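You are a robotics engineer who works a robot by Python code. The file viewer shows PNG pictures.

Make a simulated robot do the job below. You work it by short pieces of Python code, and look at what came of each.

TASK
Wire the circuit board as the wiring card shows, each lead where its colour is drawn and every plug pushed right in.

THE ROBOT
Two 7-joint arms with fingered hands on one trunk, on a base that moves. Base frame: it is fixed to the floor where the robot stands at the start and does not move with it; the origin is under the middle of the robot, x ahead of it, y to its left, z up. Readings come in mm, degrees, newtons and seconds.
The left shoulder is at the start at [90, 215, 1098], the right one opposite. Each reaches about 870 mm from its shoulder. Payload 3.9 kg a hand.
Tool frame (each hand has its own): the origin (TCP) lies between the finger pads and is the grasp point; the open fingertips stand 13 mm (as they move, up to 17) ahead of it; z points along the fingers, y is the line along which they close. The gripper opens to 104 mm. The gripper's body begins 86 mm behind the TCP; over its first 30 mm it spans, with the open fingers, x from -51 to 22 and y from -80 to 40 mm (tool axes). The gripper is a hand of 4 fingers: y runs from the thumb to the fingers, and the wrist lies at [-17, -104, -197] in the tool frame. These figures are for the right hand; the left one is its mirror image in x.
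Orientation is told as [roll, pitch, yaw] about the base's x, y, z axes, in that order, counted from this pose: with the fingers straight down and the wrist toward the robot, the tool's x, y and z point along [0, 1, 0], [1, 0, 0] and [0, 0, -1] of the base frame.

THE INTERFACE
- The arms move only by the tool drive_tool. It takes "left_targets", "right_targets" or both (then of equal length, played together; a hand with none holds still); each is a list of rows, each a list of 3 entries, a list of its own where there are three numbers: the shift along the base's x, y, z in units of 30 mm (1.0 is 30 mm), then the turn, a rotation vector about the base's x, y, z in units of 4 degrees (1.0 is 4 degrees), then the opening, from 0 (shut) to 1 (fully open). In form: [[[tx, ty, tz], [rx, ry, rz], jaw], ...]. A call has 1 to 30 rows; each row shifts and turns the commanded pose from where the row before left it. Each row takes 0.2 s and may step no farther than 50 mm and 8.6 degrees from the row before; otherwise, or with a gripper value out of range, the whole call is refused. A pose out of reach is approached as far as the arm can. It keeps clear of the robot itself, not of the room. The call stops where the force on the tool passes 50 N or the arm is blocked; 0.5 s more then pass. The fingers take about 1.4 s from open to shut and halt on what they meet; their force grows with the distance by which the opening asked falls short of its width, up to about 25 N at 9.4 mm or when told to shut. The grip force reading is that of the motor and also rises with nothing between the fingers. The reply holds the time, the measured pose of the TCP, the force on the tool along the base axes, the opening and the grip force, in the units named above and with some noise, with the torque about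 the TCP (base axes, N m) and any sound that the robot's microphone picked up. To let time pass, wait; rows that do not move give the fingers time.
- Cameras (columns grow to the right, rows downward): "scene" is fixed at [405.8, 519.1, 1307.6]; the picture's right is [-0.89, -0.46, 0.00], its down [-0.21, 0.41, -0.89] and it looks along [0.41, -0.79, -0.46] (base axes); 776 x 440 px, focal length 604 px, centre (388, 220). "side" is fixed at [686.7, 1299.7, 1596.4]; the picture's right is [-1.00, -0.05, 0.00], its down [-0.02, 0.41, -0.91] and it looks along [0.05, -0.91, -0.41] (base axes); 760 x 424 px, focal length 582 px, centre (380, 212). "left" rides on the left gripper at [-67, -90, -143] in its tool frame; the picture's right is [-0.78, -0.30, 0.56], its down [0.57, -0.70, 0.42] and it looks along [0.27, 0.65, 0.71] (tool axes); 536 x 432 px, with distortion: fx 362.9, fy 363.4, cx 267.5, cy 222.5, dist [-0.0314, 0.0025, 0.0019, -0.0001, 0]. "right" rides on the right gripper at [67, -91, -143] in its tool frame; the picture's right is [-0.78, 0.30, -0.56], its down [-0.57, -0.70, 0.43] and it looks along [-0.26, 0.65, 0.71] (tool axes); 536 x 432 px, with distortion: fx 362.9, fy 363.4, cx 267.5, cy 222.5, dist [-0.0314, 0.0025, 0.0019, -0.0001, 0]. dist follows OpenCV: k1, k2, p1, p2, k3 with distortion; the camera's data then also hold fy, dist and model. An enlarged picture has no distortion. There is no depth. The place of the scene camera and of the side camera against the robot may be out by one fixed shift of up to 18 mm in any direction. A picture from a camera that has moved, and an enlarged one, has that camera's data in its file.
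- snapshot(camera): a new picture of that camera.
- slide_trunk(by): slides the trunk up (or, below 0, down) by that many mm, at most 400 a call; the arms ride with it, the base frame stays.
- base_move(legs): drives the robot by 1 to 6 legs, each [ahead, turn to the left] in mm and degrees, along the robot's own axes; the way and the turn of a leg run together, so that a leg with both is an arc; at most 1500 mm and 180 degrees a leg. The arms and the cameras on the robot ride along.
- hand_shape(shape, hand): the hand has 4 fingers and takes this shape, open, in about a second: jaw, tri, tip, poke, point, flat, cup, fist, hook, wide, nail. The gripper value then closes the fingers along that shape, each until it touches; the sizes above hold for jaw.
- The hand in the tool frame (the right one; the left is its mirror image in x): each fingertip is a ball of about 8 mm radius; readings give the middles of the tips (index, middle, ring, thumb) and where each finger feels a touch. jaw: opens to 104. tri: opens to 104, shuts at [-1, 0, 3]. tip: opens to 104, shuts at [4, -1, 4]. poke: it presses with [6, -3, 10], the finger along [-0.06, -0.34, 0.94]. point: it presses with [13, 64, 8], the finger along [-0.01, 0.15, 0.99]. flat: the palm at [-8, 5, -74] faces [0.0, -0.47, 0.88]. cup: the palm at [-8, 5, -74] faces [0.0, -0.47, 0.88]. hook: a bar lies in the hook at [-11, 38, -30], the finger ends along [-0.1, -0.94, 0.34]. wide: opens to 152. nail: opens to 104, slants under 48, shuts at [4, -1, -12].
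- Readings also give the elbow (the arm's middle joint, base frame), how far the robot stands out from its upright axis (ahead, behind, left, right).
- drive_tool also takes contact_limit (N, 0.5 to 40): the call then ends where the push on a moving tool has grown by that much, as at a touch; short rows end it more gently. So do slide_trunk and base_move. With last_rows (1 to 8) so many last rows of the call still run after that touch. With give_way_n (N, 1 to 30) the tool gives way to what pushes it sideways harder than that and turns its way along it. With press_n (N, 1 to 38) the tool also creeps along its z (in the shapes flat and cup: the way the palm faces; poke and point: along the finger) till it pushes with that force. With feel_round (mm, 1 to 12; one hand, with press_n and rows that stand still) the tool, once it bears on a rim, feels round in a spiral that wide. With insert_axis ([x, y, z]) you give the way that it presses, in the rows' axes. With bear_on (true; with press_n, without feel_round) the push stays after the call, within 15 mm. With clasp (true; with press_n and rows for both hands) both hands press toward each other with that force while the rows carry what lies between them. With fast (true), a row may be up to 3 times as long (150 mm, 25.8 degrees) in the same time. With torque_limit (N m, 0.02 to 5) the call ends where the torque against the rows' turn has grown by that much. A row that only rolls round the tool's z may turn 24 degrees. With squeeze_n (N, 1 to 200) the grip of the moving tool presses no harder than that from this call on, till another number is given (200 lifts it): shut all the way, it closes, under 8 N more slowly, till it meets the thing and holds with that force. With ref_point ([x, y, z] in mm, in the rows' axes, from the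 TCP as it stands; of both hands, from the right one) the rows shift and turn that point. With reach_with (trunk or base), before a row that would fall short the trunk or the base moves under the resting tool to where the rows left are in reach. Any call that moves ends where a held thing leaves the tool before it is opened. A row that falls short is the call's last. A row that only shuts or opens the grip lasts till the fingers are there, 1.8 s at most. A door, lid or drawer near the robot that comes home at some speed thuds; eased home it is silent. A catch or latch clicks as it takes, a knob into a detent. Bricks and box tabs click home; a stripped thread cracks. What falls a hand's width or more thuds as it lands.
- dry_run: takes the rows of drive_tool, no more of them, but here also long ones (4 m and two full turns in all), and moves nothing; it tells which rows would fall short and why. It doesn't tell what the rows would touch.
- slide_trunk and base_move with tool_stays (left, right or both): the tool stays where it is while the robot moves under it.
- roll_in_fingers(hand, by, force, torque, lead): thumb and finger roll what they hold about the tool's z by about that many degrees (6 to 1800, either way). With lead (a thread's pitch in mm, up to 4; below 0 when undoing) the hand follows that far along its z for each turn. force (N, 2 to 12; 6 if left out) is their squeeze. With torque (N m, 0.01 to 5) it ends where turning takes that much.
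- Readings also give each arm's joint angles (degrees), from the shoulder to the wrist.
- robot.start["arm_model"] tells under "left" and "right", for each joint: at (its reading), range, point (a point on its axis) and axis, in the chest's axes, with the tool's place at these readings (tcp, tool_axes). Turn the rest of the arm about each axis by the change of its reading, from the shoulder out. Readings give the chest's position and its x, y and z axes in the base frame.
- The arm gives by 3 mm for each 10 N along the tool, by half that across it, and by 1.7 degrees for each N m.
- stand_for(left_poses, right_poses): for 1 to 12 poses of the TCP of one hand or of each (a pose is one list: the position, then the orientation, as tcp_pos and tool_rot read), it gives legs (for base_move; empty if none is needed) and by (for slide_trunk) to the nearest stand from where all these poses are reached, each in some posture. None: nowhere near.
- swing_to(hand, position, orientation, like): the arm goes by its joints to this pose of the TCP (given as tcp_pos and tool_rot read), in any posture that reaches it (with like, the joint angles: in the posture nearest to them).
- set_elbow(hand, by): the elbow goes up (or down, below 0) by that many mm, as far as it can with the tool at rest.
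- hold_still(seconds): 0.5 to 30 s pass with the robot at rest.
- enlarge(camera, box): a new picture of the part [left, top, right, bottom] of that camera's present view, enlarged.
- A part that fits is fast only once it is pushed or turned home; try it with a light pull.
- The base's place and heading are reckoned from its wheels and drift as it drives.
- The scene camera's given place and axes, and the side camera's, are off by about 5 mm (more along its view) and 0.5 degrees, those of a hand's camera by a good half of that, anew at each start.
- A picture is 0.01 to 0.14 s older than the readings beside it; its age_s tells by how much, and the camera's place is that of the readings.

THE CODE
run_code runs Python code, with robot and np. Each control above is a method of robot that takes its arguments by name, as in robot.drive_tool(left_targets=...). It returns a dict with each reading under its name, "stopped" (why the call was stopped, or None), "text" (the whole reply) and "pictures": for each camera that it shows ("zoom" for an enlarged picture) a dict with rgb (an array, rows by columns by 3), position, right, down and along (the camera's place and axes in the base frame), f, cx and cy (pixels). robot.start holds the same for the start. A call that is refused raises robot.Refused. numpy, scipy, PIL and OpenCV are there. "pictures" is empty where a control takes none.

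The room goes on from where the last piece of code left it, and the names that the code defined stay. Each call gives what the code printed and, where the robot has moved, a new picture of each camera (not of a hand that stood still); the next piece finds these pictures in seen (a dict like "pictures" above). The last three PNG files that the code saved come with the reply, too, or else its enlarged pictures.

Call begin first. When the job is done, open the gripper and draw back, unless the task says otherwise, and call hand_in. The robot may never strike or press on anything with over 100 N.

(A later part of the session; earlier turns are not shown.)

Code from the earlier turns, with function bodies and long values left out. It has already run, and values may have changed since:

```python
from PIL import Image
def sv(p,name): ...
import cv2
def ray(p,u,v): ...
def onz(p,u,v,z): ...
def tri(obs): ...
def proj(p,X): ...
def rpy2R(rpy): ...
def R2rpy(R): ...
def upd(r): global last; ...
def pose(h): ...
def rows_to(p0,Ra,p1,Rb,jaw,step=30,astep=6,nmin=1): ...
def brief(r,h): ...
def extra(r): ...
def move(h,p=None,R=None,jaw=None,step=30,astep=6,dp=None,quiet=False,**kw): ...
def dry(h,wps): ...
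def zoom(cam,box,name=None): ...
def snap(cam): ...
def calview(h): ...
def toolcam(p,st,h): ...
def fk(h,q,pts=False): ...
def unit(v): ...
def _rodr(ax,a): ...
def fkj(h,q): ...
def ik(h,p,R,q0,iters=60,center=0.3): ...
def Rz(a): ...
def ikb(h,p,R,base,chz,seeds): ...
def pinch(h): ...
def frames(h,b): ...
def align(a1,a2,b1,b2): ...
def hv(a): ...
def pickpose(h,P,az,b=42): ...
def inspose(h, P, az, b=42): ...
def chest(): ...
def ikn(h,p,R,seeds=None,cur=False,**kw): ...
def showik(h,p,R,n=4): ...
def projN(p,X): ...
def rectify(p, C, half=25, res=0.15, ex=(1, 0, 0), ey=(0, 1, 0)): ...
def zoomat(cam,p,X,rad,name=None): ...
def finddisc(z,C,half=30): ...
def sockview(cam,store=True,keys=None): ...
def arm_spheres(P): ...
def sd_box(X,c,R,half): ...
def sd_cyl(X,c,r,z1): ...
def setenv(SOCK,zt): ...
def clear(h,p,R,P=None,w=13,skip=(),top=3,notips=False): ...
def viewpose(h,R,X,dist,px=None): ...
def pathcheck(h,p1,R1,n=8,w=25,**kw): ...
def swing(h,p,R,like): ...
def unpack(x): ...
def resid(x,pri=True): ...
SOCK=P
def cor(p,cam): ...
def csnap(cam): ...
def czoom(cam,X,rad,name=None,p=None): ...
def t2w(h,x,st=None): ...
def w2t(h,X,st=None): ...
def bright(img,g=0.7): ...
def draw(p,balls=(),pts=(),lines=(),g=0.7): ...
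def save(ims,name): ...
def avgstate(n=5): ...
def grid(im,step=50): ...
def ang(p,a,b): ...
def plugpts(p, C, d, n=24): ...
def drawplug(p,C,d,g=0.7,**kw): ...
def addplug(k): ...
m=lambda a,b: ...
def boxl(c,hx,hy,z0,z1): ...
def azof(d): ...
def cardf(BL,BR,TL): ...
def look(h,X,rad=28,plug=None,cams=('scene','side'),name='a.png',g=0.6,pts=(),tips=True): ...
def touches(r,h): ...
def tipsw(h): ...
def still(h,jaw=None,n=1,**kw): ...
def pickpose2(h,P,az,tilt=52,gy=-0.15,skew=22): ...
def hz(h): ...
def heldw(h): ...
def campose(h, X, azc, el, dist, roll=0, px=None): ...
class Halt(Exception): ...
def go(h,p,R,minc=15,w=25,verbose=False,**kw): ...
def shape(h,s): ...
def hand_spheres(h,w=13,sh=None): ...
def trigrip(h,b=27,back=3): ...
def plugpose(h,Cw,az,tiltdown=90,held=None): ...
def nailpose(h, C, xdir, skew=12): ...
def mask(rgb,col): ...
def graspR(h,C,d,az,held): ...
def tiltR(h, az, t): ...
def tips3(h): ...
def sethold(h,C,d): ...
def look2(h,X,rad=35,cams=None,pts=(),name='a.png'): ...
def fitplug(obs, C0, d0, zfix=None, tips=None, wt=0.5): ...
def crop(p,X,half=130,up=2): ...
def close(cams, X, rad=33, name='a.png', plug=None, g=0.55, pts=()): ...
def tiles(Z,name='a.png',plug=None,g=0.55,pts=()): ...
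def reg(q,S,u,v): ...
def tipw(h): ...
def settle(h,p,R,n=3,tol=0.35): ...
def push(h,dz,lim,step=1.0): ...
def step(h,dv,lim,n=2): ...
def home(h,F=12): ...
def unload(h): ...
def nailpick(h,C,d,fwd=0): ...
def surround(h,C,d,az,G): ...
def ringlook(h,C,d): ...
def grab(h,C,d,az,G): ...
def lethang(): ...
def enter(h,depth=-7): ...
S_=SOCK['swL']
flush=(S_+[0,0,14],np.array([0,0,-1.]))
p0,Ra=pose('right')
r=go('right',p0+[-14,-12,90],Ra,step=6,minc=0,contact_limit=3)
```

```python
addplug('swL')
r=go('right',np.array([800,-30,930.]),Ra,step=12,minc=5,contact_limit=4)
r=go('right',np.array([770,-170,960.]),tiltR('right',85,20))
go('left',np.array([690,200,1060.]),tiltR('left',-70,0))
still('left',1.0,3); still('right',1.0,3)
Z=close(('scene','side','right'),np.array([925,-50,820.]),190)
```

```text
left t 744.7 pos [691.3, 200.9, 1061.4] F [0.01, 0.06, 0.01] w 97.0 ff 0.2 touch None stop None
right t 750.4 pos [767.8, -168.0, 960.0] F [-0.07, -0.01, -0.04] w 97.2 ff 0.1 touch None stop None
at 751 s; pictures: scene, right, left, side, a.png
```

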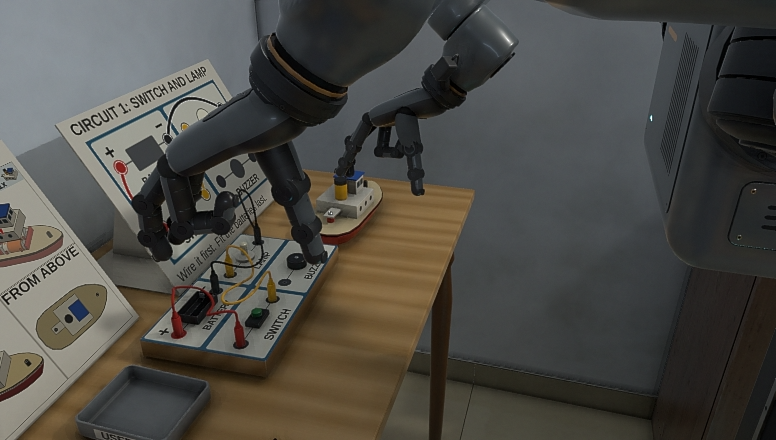

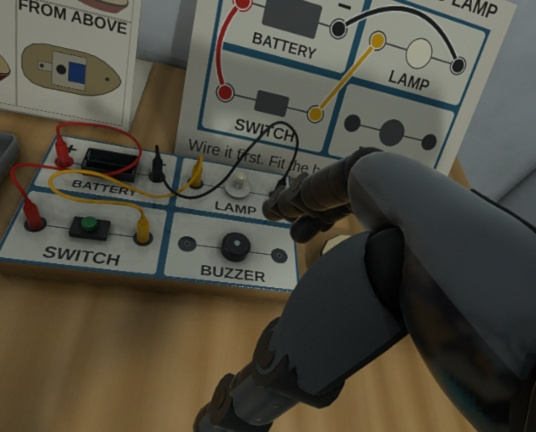

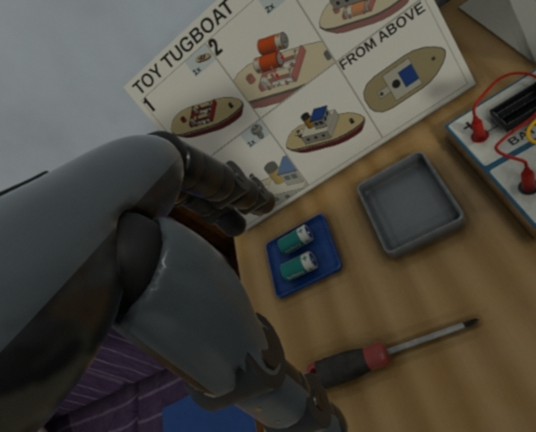

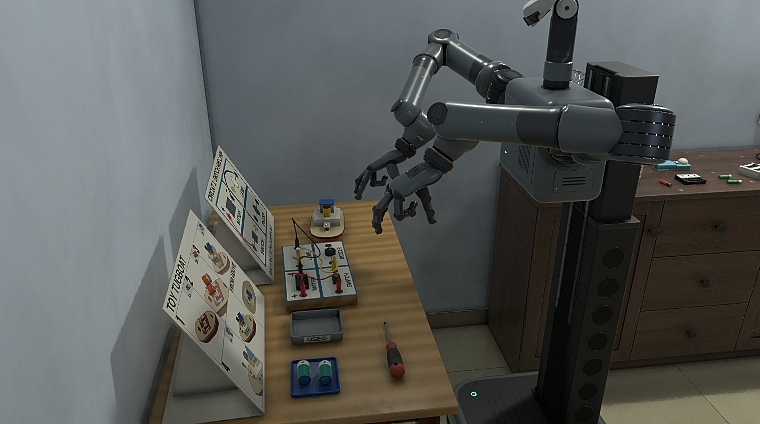

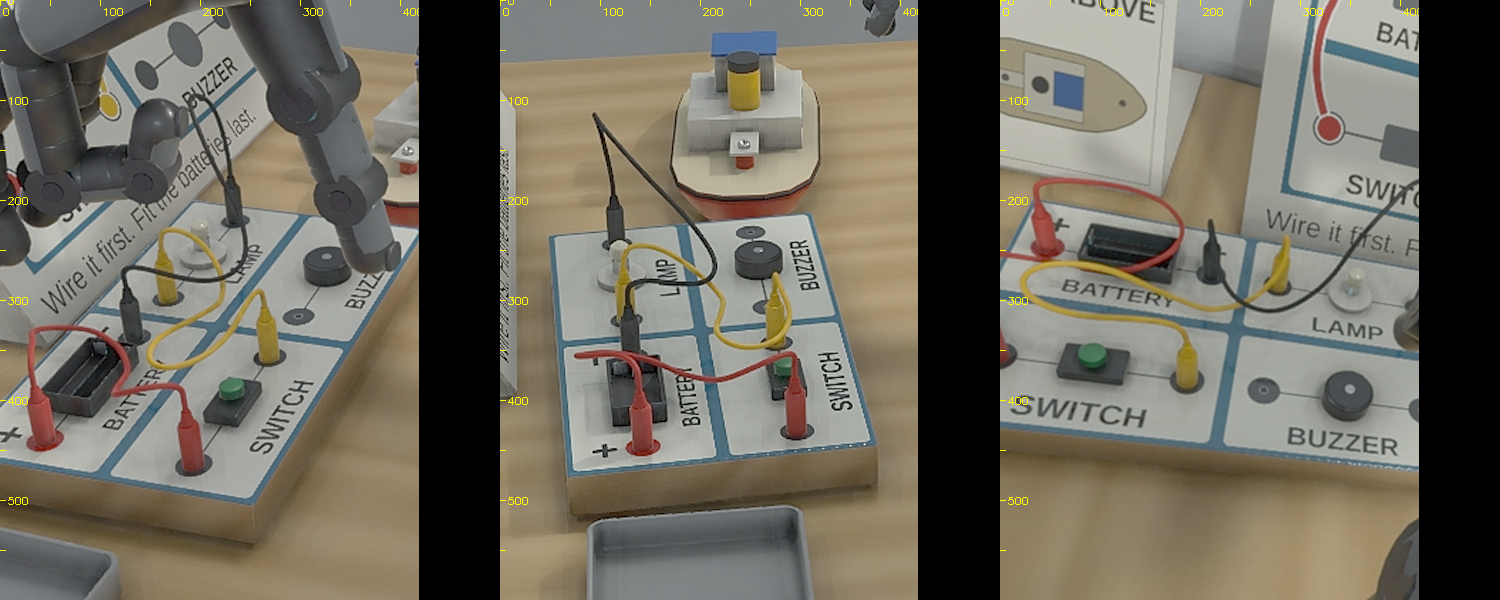

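```python
robot.hold_still(seconds=3)
def six(cam,name):
    ims=[]
    for k in ('bat+','swL','swR','lampL','bat-','lampR'):
        kk=k if k in SOCK else k.replace('-','−')
        S=SOCK[kk]
        close((cam,),S+[0,0,16],30,name='t.png',plug=(S+[0,0,14],np.array([0,0,-1.])),pts=[S])
        im=np.array(Image.open('t.png').convert('RGB'))[:, :420].copy()
        cv2.putText(im,k,(10,590),cv2.FONT_HERSHEY_SIMPLEX,1,(0,255,255),2)
        ims.append(im)
    Image.fromarray(np.vstack([np.hstack(ims[:3]),np.hstack(ims[3:])])).save(name)
from PIL import Image
print(SOCK.keys())
six('scene','s1.png'); six('side','s2.png'); six('right','s3.png')
import os; os.remove('t.png')
```

```text
dict_keys(['bat+', 'bat-', 'swL', 'swR', 'lampL', 'lampR', 'buzL', 'buzR'])
at 765 s; pictures: scene, side, s1.png, s2.png, s3.png
```

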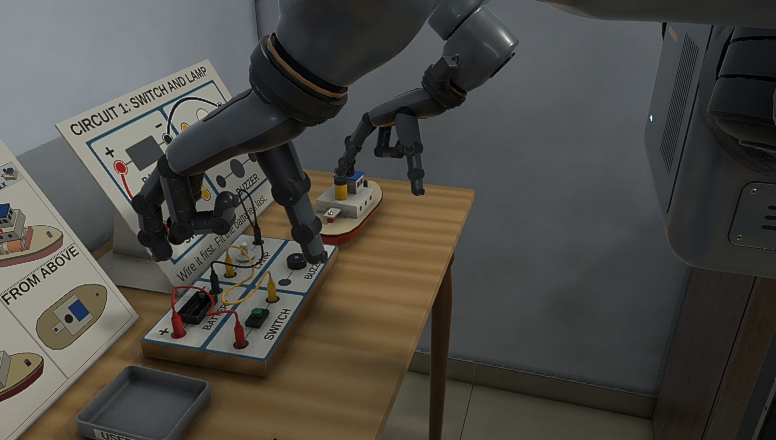

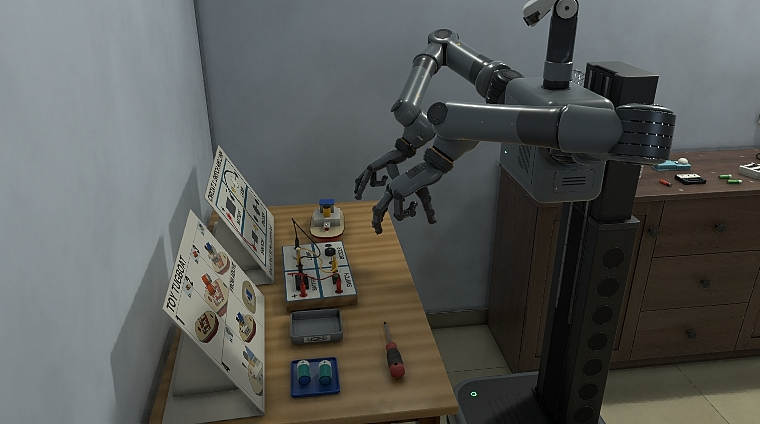

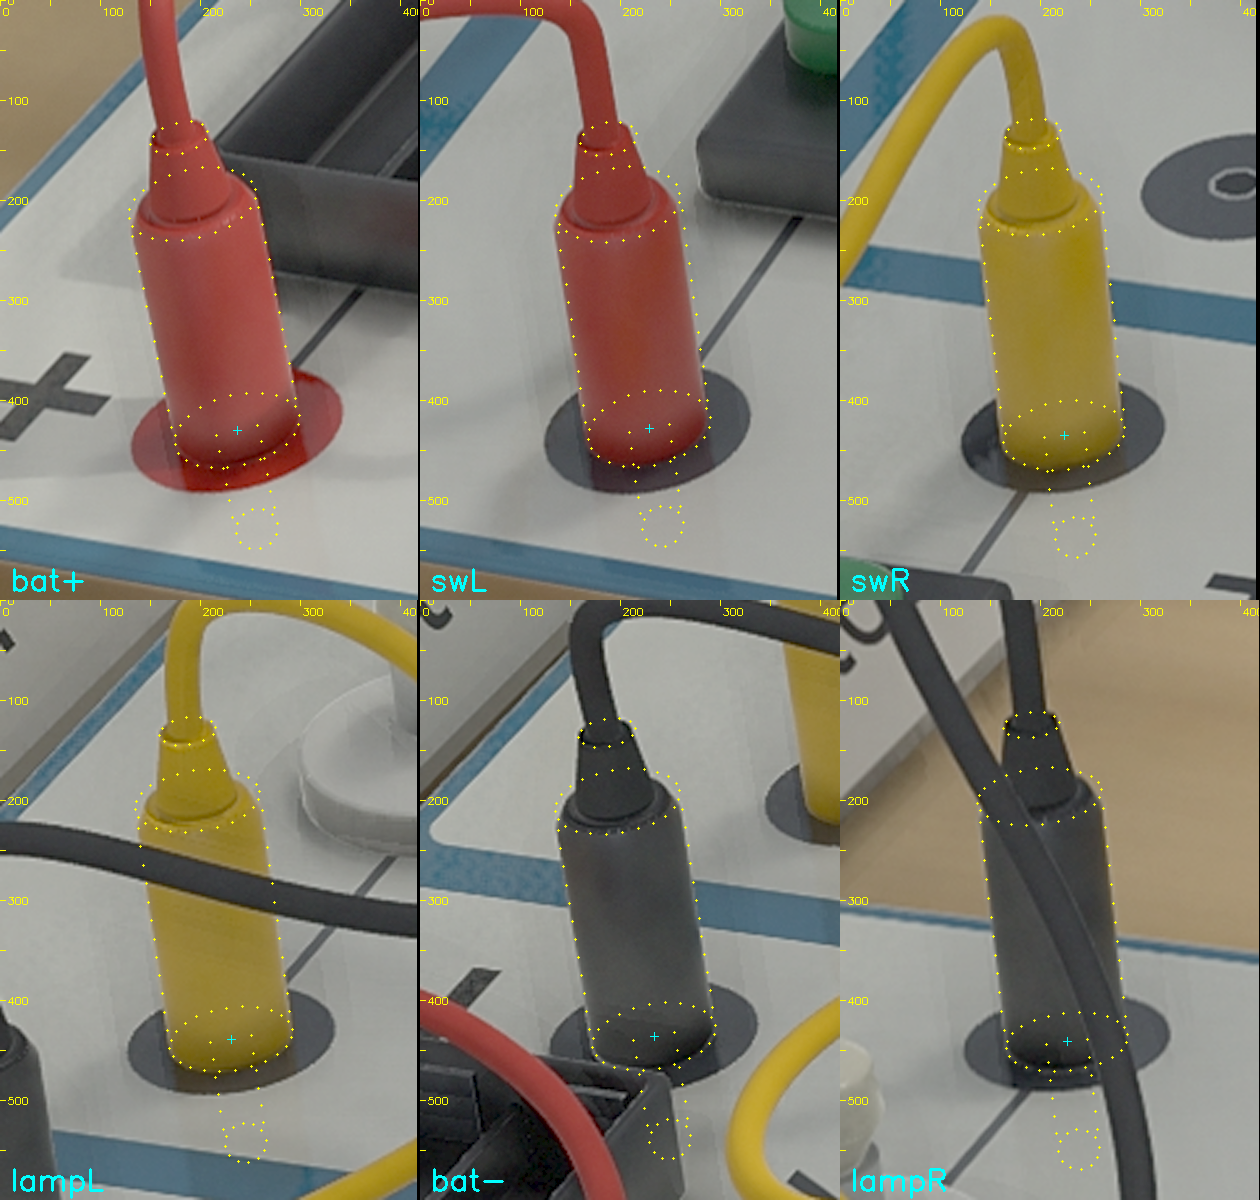

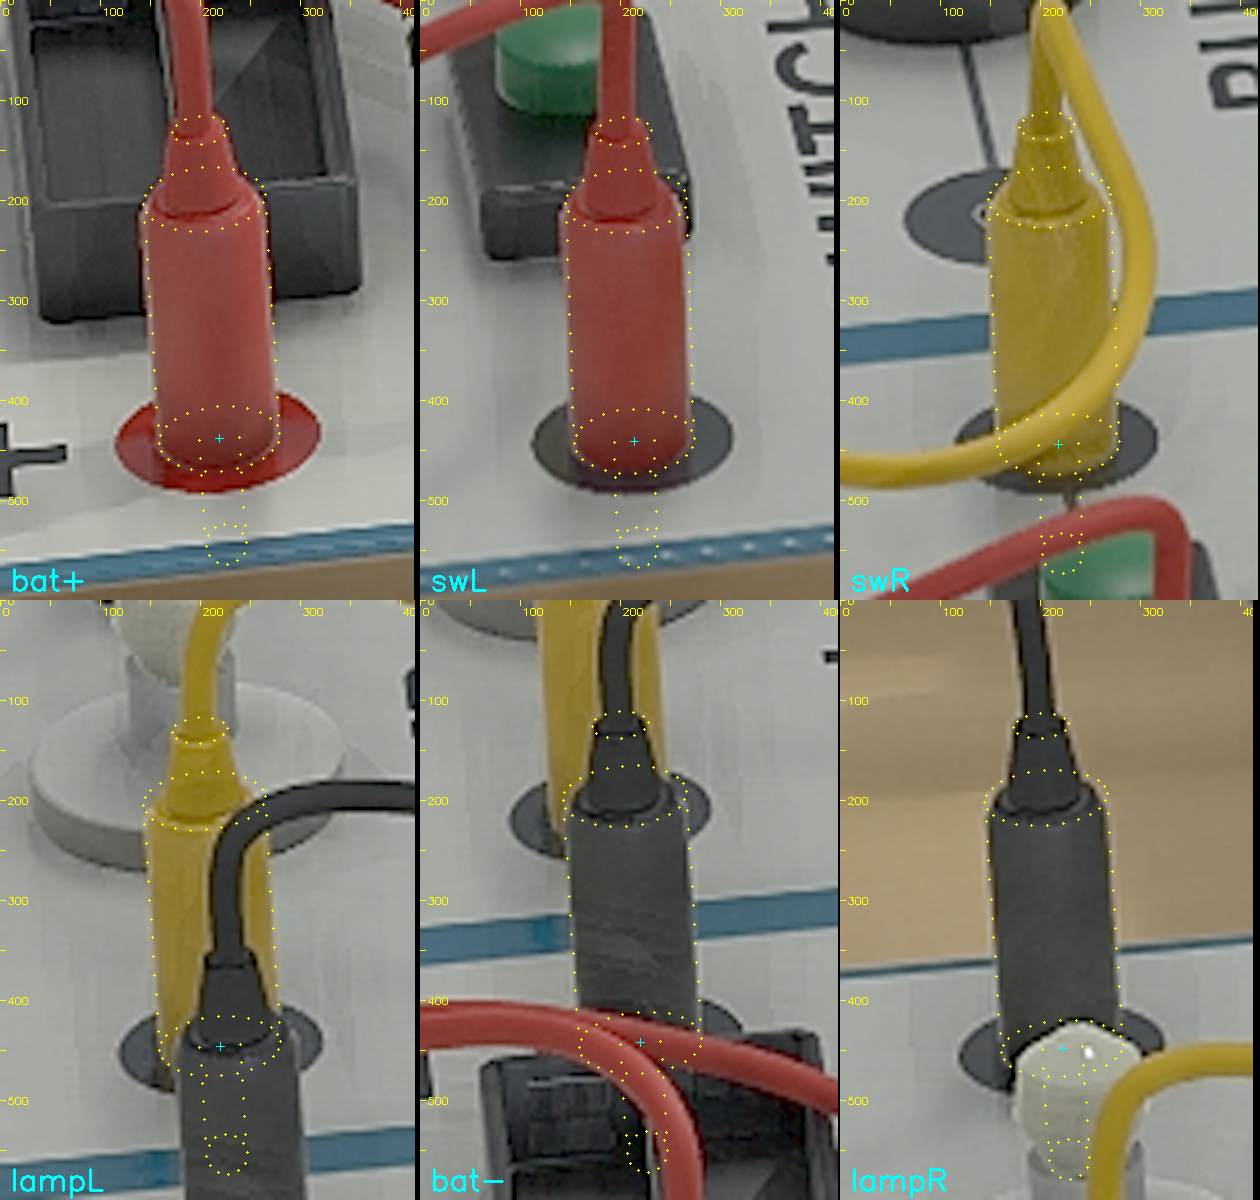

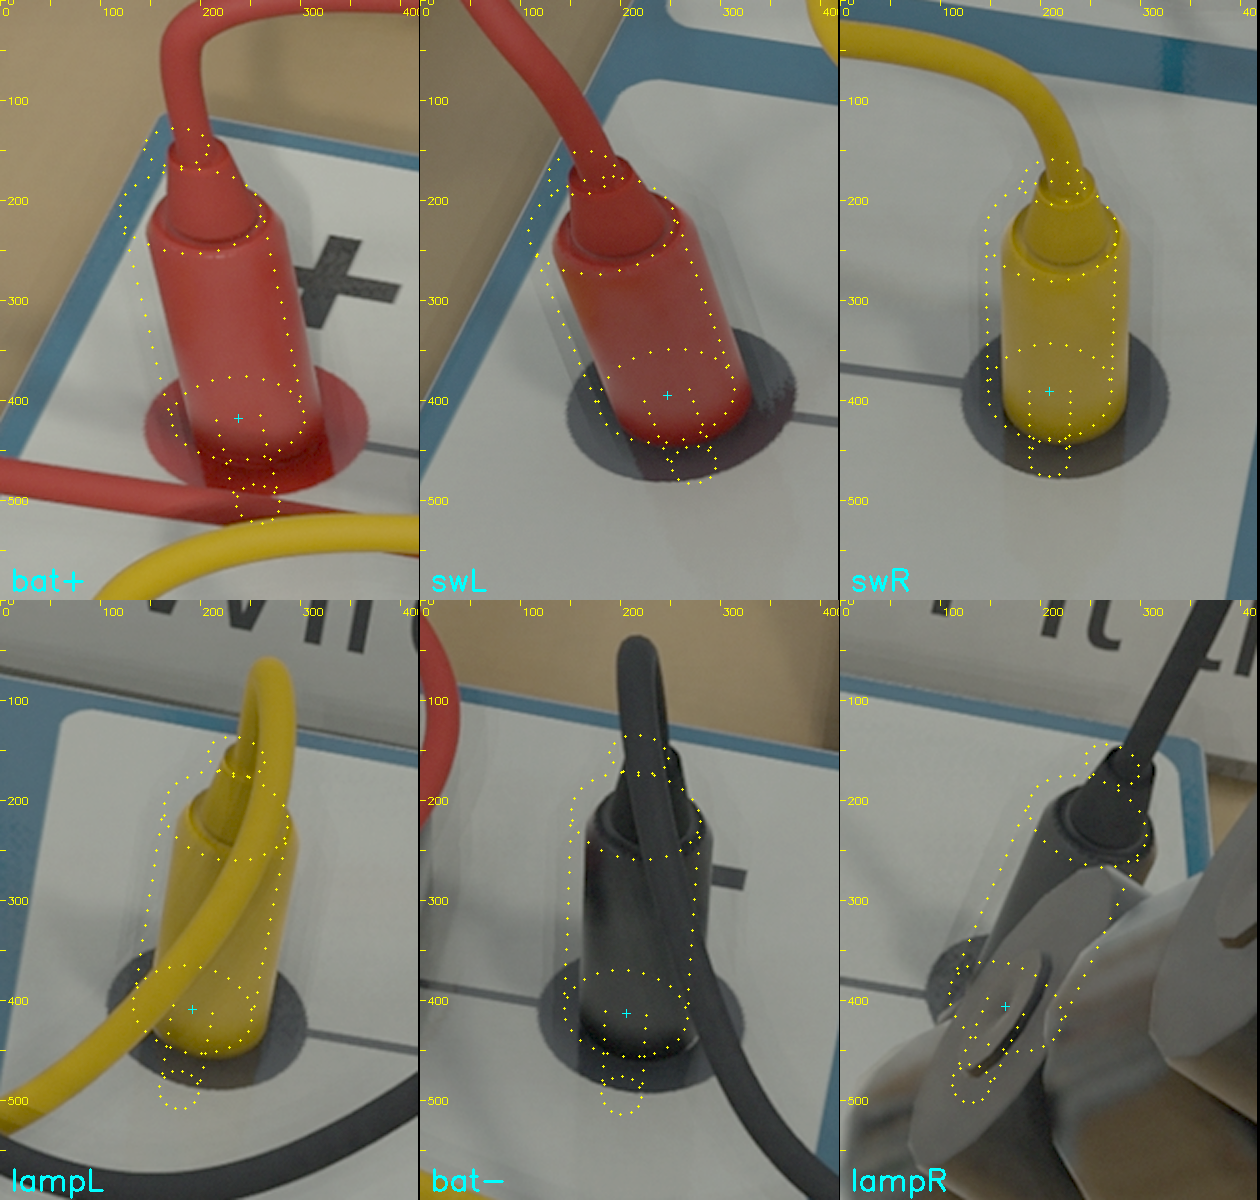

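```python
go('right',np.array([720,-240,1000.]),tiltR('right',85,20))
a=robot.start['pictures']['side']['rgb']; b=robot.snapshot(camera='side')['pictures']['side']['rgb']
cr=lambda x: cv2.resize(np.ascontiguousarray(x[130:424,150:470]),None,fx=2.4,fy=2.4,interpolation=cv2.INTER_CUBIC)
Image.fromarray(np.hstack([cr(a),cr(b)])).save('cmp.png')
z=robot.enlarge(camera='right',box=[0,0,536,330])['pictures']['zoom']['rgb']
Image.fromarray(z).save('card.png')
```

```text
at 772 s; pictures: scene, right, side, cmp.png, card.png
```

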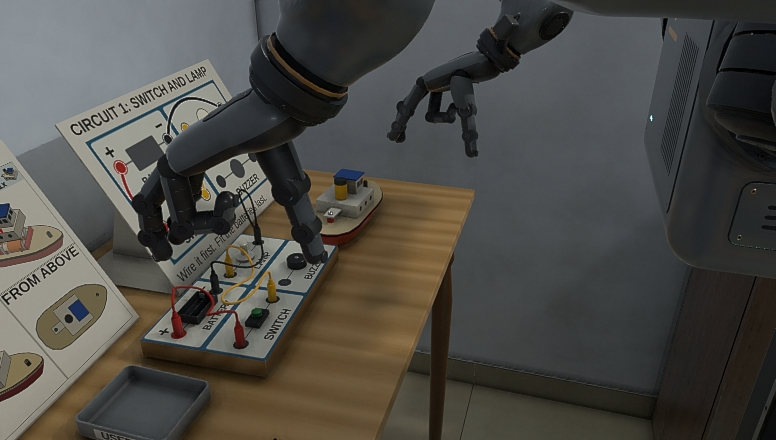

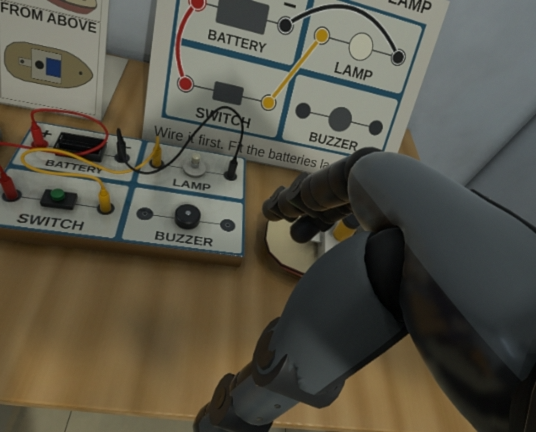

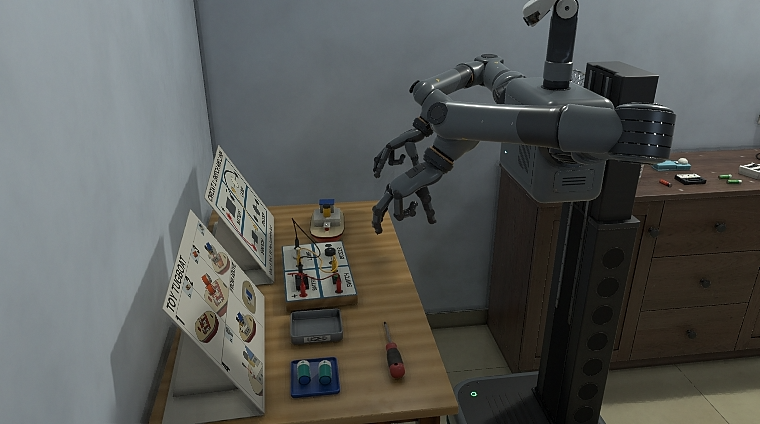

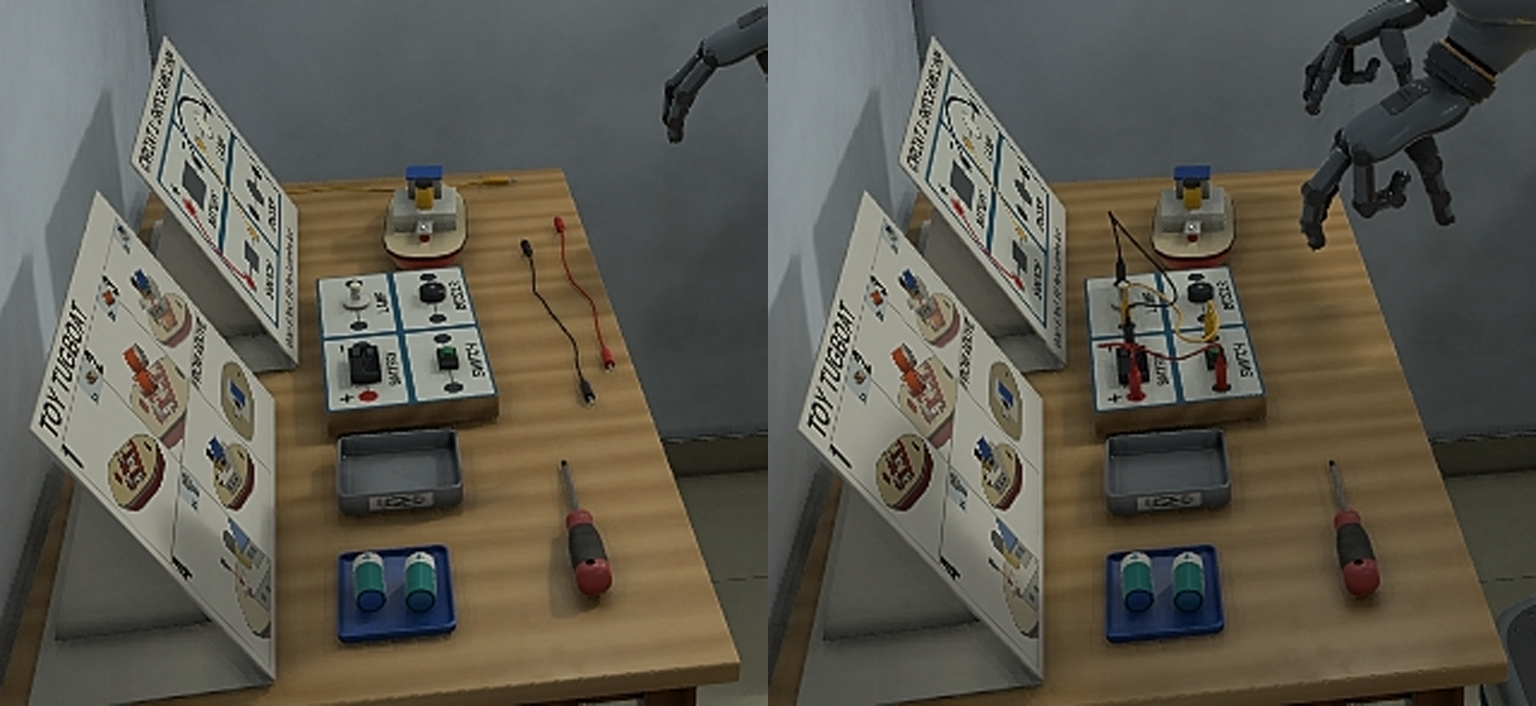

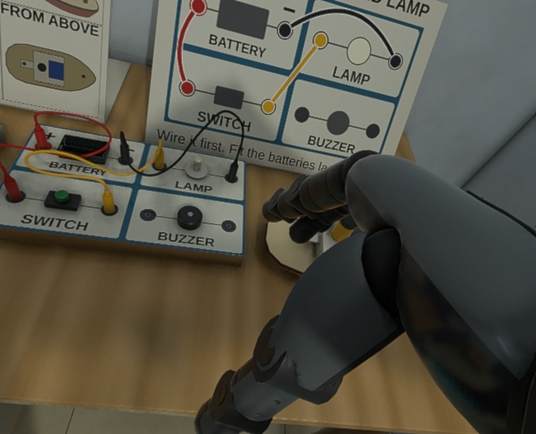

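Request:
hand_in()

```text
Handed in.
```

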